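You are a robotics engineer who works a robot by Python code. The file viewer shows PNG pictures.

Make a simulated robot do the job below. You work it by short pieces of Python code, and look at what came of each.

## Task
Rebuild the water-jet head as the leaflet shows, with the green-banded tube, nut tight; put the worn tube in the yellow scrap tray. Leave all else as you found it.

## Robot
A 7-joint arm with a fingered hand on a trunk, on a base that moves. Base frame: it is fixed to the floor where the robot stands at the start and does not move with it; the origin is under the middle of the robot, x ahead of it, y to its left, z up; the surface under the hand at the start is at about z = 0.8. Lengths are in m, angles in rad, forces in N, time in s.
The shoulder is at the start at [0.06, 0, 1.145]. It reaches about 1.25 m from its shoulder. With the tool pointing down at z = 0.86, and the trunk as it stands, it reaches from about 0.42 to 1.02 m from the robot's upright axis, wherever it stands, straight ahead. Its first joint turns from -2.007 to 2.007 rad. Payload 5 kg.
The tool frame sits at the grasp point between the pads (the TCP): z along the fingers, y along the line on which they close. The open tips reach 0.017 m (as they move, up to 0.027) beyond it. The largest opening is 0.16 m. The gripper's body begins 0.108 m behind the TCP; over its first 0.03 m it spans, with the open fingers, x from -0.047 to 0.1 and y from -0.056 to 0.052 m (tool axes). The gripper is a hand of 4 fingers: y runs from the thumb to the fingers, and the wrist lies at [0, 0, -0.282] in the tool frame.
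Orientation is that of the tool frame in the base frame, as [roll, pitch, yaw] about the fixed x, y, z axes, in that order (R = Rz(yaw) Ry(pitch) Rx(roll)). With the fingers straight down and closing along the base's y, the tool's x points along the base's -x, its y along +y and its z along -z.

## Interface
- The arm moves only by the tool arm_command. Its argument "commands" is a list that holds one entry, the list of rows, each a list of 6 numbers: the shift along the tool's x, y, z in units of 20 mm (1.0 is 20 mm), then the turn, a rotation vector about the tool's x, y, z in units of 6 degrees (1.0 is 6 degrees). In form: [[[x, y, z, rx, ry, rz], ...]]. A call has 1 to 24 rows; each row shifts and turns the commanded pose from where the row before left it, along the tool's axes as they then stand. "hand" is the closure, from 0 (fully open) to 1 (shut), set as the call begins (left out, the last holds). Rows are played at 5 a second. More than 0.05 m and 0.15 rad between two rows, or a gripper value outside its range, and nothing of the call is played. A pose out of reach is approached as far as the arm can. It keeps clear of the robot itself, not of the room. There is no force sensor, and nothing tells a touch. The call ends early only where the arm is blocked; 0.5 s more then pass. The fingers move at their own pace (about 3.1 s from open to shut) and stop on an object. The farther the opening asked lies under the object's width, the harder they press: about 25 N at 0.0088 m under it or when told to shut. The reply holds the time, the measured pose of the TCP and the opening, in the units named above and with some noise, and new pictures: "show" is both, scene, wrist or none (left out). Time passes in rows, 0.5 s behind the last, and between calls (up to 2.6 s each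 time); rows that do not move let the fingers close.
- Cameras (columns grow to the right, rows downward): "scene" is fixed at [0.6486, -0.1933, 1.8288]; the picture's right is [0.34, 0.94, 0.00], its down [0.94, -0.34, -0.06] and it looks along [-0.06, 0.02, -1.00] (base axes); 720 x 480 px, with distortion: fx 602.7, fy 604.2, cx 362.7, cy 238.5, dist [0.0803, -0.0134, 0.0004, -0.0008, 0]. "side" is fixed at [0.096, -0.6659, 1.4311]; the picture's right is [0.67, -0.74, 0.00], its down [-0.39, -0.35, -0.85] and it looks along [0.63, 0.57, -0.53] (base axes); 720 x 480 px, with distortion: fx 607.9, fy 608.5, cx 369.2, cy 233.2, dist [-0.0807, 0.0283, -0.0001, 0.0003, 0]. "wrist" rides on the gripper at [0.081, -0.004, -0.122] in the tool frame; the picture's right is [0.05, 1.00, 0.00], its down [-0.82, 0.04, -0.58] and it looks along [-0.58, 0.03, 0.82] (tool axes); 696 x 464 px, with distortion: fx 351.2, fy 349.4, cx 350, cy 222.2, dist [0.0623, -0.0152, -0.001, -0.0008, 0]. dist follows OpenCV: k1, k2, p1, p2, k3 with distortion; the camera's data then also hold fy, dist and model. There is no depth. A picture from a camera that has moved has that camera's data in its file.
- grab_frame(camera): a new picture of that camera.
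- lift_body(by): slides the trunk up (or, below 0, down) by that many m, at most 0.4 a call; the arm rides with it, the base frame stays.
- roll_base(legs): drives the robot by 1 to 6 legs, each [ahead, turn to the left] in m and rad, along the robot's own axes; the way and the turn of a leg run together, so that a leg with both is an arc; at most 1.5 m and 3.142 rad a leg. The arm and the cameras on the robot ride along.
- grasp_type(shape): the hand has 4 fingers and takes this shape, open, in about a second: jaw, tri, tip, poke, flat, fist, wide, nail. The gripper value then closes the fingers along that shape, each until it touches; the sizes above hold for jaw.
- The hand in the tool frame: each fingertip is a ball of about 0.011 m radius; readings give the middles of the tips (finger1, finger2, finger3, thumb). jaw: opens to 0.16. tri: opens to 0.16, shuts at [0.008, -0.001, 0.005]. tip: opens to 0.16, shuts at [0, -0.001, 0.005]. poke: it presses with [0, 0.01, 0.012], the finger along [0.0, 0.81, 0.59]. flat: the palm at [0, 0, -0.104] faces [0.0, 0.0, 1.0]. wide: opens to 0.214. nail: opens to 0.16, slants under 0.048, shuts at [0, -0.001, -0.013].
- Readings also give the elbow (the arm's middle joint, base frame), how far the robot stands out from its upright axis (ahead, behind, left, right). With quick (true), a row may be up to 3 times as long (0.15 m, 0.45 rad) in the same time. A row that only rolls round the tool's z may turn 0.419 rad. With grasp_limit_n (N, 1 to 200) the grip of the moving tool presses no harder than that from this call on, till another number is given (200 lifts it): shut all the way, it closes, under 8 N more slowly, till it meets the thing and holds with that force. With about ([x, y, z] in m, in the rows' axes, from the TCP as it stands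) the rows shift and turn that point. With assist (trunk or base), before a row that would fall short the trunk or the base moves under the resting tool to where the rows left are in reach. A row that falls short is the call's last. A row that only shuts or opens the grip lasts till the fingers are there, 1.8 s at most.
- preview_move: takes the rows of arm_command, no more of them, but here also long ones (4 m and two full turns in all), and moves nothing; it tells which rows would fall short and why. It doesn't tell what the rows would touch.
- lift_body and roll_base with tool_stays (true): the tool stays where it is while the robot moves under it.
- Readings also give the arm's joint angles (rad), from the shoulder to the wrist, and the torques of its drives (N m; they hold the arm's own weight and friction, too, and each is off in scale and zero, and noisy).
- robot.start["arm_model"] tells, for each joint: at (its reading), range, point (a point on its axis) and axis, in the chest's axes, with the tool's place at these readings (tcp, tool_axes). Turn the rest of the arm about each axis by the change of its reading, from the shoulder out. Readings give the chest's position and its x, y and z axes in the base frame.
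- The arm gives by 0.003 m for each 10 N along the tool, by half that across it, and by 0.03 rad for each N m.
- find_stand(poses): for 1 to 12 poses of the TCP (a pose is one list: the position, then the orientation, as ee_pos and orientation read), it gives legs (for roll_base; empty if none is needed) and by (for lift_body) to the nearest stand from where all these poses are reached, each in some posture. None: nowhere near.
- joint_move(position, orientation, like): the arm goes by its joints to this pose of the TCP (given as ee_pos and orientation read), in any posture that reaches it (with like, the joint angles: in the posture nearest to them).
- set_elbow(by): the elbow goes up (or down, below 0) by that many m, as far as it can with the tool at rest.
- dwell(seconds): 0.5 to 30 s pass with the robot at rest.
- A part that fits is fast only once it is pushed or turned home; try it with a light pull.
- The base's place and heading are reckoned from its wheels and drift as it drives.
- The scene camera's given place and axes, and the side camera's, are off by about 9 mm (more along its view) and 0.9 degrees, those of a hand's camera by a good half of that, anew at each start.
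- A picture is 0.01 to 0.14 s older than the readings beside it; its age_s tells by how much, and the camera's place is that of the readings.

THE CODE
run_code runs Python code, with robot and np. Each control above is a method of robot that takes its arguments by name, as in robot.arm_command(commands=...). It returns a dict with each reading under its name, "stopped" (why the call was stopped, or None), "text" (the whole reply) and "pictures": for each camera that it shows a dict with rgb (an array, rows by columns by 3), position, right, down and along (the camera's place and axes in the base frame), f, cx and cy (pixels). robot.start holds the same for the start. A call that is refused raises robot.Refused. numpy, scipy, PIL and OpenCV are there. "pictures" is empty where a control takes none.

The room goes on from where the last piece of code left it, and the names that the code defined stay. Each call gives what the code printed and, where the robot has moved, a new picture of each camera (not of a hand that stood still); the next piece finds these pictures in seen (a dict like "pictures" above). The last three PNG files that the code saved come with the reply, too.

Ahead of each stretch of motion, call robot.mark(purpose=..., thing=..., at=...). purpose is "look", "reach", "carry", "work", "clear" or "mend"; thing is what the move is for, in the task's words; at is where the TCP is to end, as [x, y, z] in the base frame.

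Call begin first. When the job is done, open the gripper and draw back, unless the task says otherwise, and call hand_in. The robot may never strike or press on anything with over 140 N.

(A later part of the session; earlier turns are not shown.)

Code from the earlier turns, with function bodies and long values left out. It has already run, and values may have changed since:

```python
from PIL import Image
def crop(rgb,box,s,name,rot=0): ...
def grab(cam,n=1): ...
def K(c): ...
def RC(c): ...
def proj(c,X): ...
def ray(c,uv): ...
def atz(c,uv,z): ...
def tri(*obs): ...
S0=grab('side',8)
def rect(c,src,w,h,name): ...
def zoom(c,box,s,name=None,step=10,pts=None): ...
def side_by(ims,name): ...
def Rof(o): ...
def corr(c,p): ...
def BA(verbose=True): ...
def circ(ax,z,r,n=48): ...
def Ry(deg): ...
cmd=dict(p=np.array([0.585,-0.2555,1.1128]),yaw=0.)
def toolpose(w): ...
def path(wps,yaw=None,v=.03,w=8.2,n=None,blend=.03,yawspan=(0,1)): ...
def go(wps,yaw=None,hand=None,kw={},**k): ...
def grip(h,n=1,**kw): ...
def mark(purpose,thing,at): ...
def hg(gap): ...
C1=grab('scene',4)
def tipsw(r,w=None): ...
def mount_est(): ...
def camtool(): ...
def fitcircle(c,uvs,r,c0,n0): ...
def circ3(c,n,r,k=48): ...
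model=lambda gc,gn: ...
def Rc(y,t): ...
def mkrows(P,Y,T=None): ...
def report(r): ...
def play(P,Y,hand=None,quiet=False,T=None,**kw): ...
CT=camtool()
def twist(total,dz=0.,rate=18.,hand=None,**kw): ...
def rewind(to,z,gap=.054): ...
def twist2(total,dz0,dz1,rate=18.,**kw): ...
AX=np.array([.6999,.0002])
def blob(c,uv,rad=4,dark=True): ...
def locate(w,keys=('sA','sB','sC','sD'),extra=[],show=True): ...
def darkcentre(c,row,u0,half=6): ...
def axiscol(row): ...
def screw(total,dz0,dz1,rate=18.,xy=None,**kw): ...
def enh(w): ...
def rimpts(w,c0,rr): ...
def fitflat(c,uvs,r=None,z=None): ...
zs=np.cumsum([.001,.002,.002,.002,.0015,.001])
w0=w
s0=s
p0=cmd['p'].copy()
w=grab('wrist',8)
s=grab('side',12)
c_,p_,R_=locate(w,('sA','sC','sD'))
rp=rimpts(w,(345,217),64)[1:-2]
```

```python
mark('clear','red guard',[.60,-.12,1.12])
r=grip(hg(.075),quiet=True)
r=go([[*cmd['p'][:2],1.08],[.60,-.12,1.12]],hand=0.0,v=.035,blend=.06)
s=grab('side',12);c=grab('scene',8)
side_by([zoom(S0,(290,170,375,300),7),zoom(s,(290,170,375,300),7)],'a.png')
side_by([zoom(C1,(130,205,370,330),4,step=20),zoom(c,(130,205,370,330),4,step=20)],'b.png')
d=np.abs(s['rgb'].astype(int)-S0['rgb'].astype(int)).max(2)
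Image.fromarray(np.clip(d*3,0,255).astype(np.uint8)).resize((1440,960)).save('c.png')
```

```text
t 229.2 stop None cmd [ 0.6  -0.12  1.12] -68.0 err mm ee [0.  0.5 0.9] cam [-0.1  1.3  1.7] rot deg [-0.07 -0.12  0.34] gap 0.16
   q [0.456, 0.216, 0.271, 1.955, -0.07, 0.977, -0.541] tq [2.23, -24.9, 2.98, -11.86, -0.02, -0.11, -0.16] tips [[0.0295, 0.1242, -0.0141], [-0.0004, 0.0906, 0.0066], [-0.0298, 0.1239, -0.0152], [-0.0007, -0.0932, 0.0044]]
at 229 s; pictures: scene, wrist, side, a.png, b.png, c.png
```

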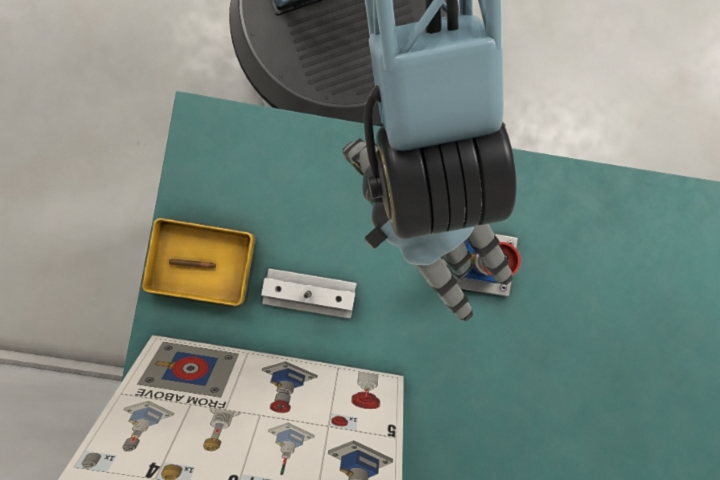

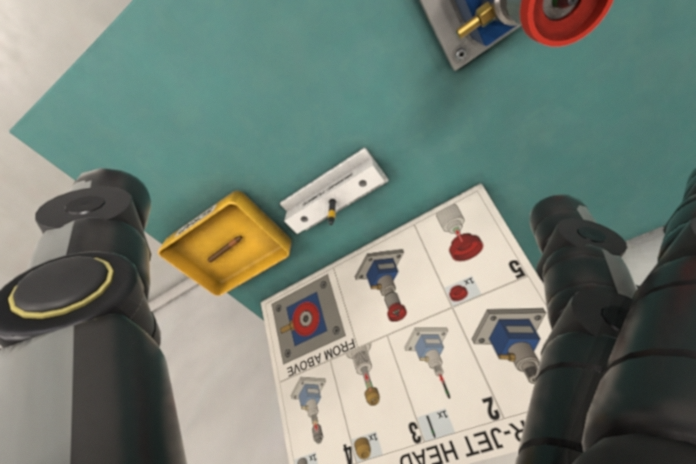

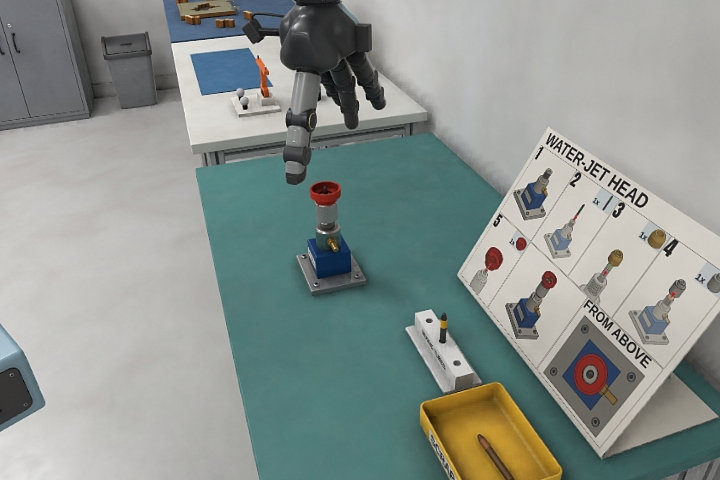

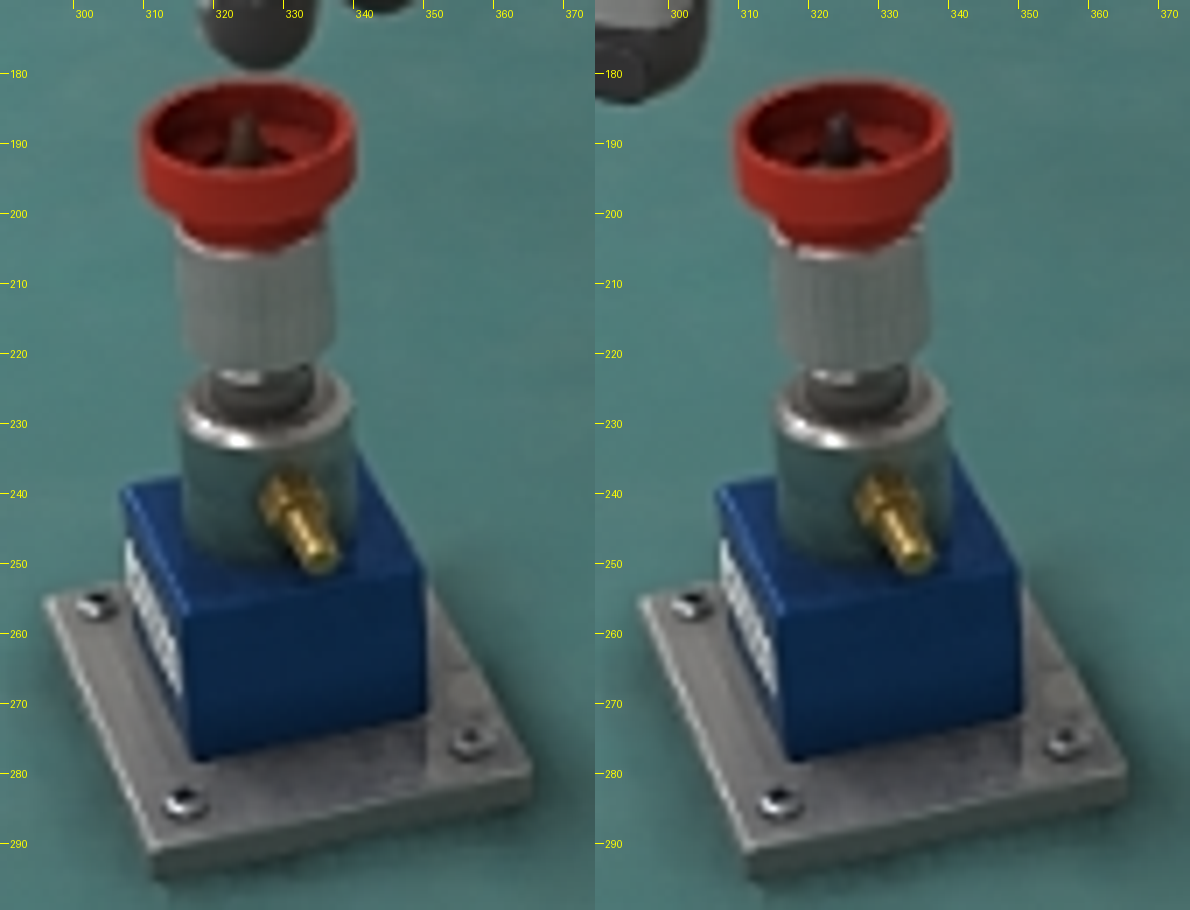

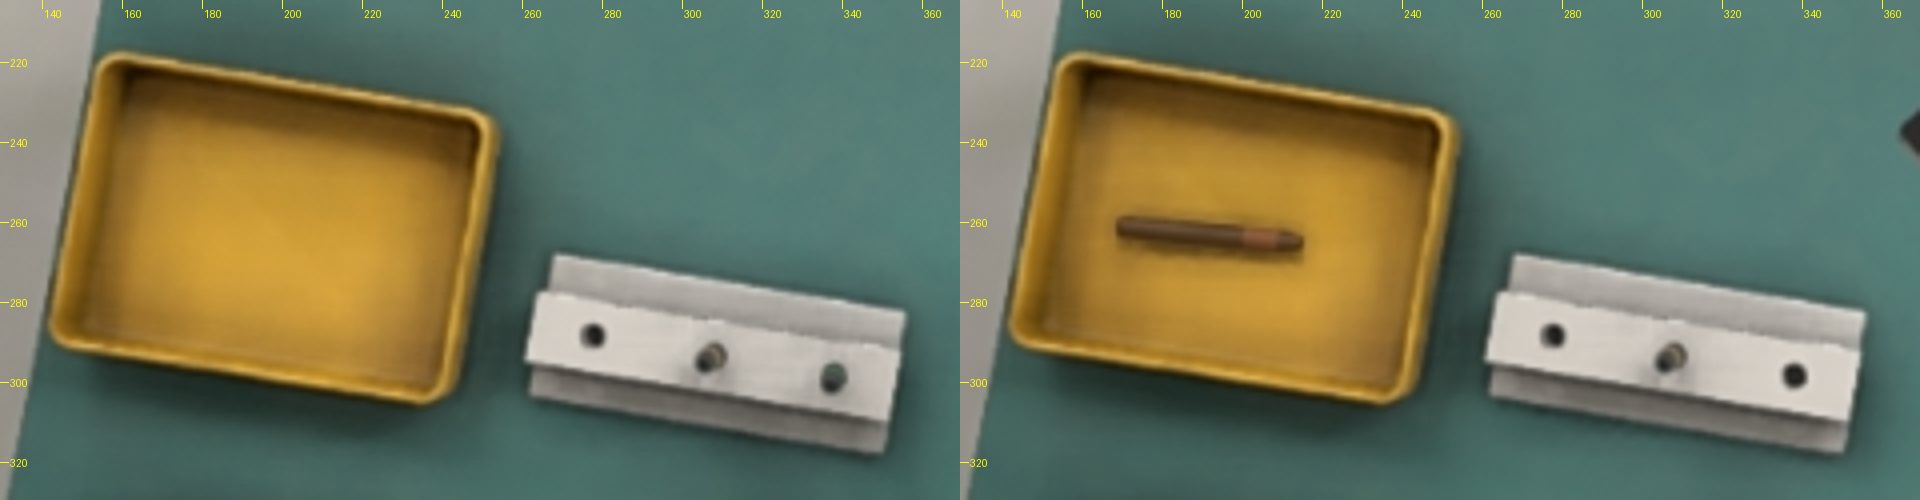

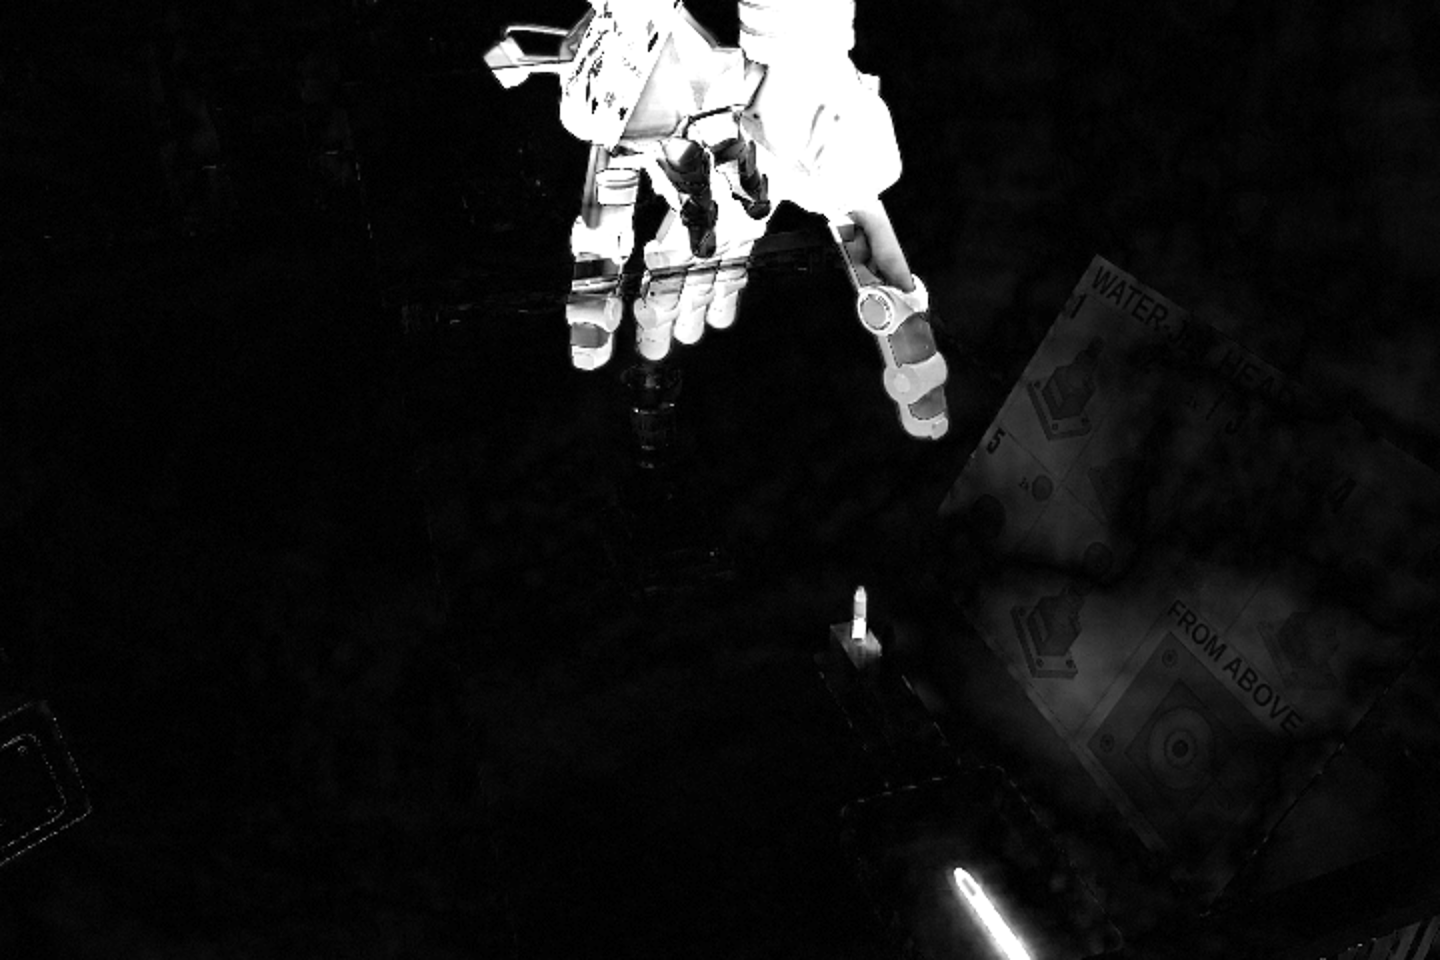

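Request:
hand_in()

```text
Handed in.
```

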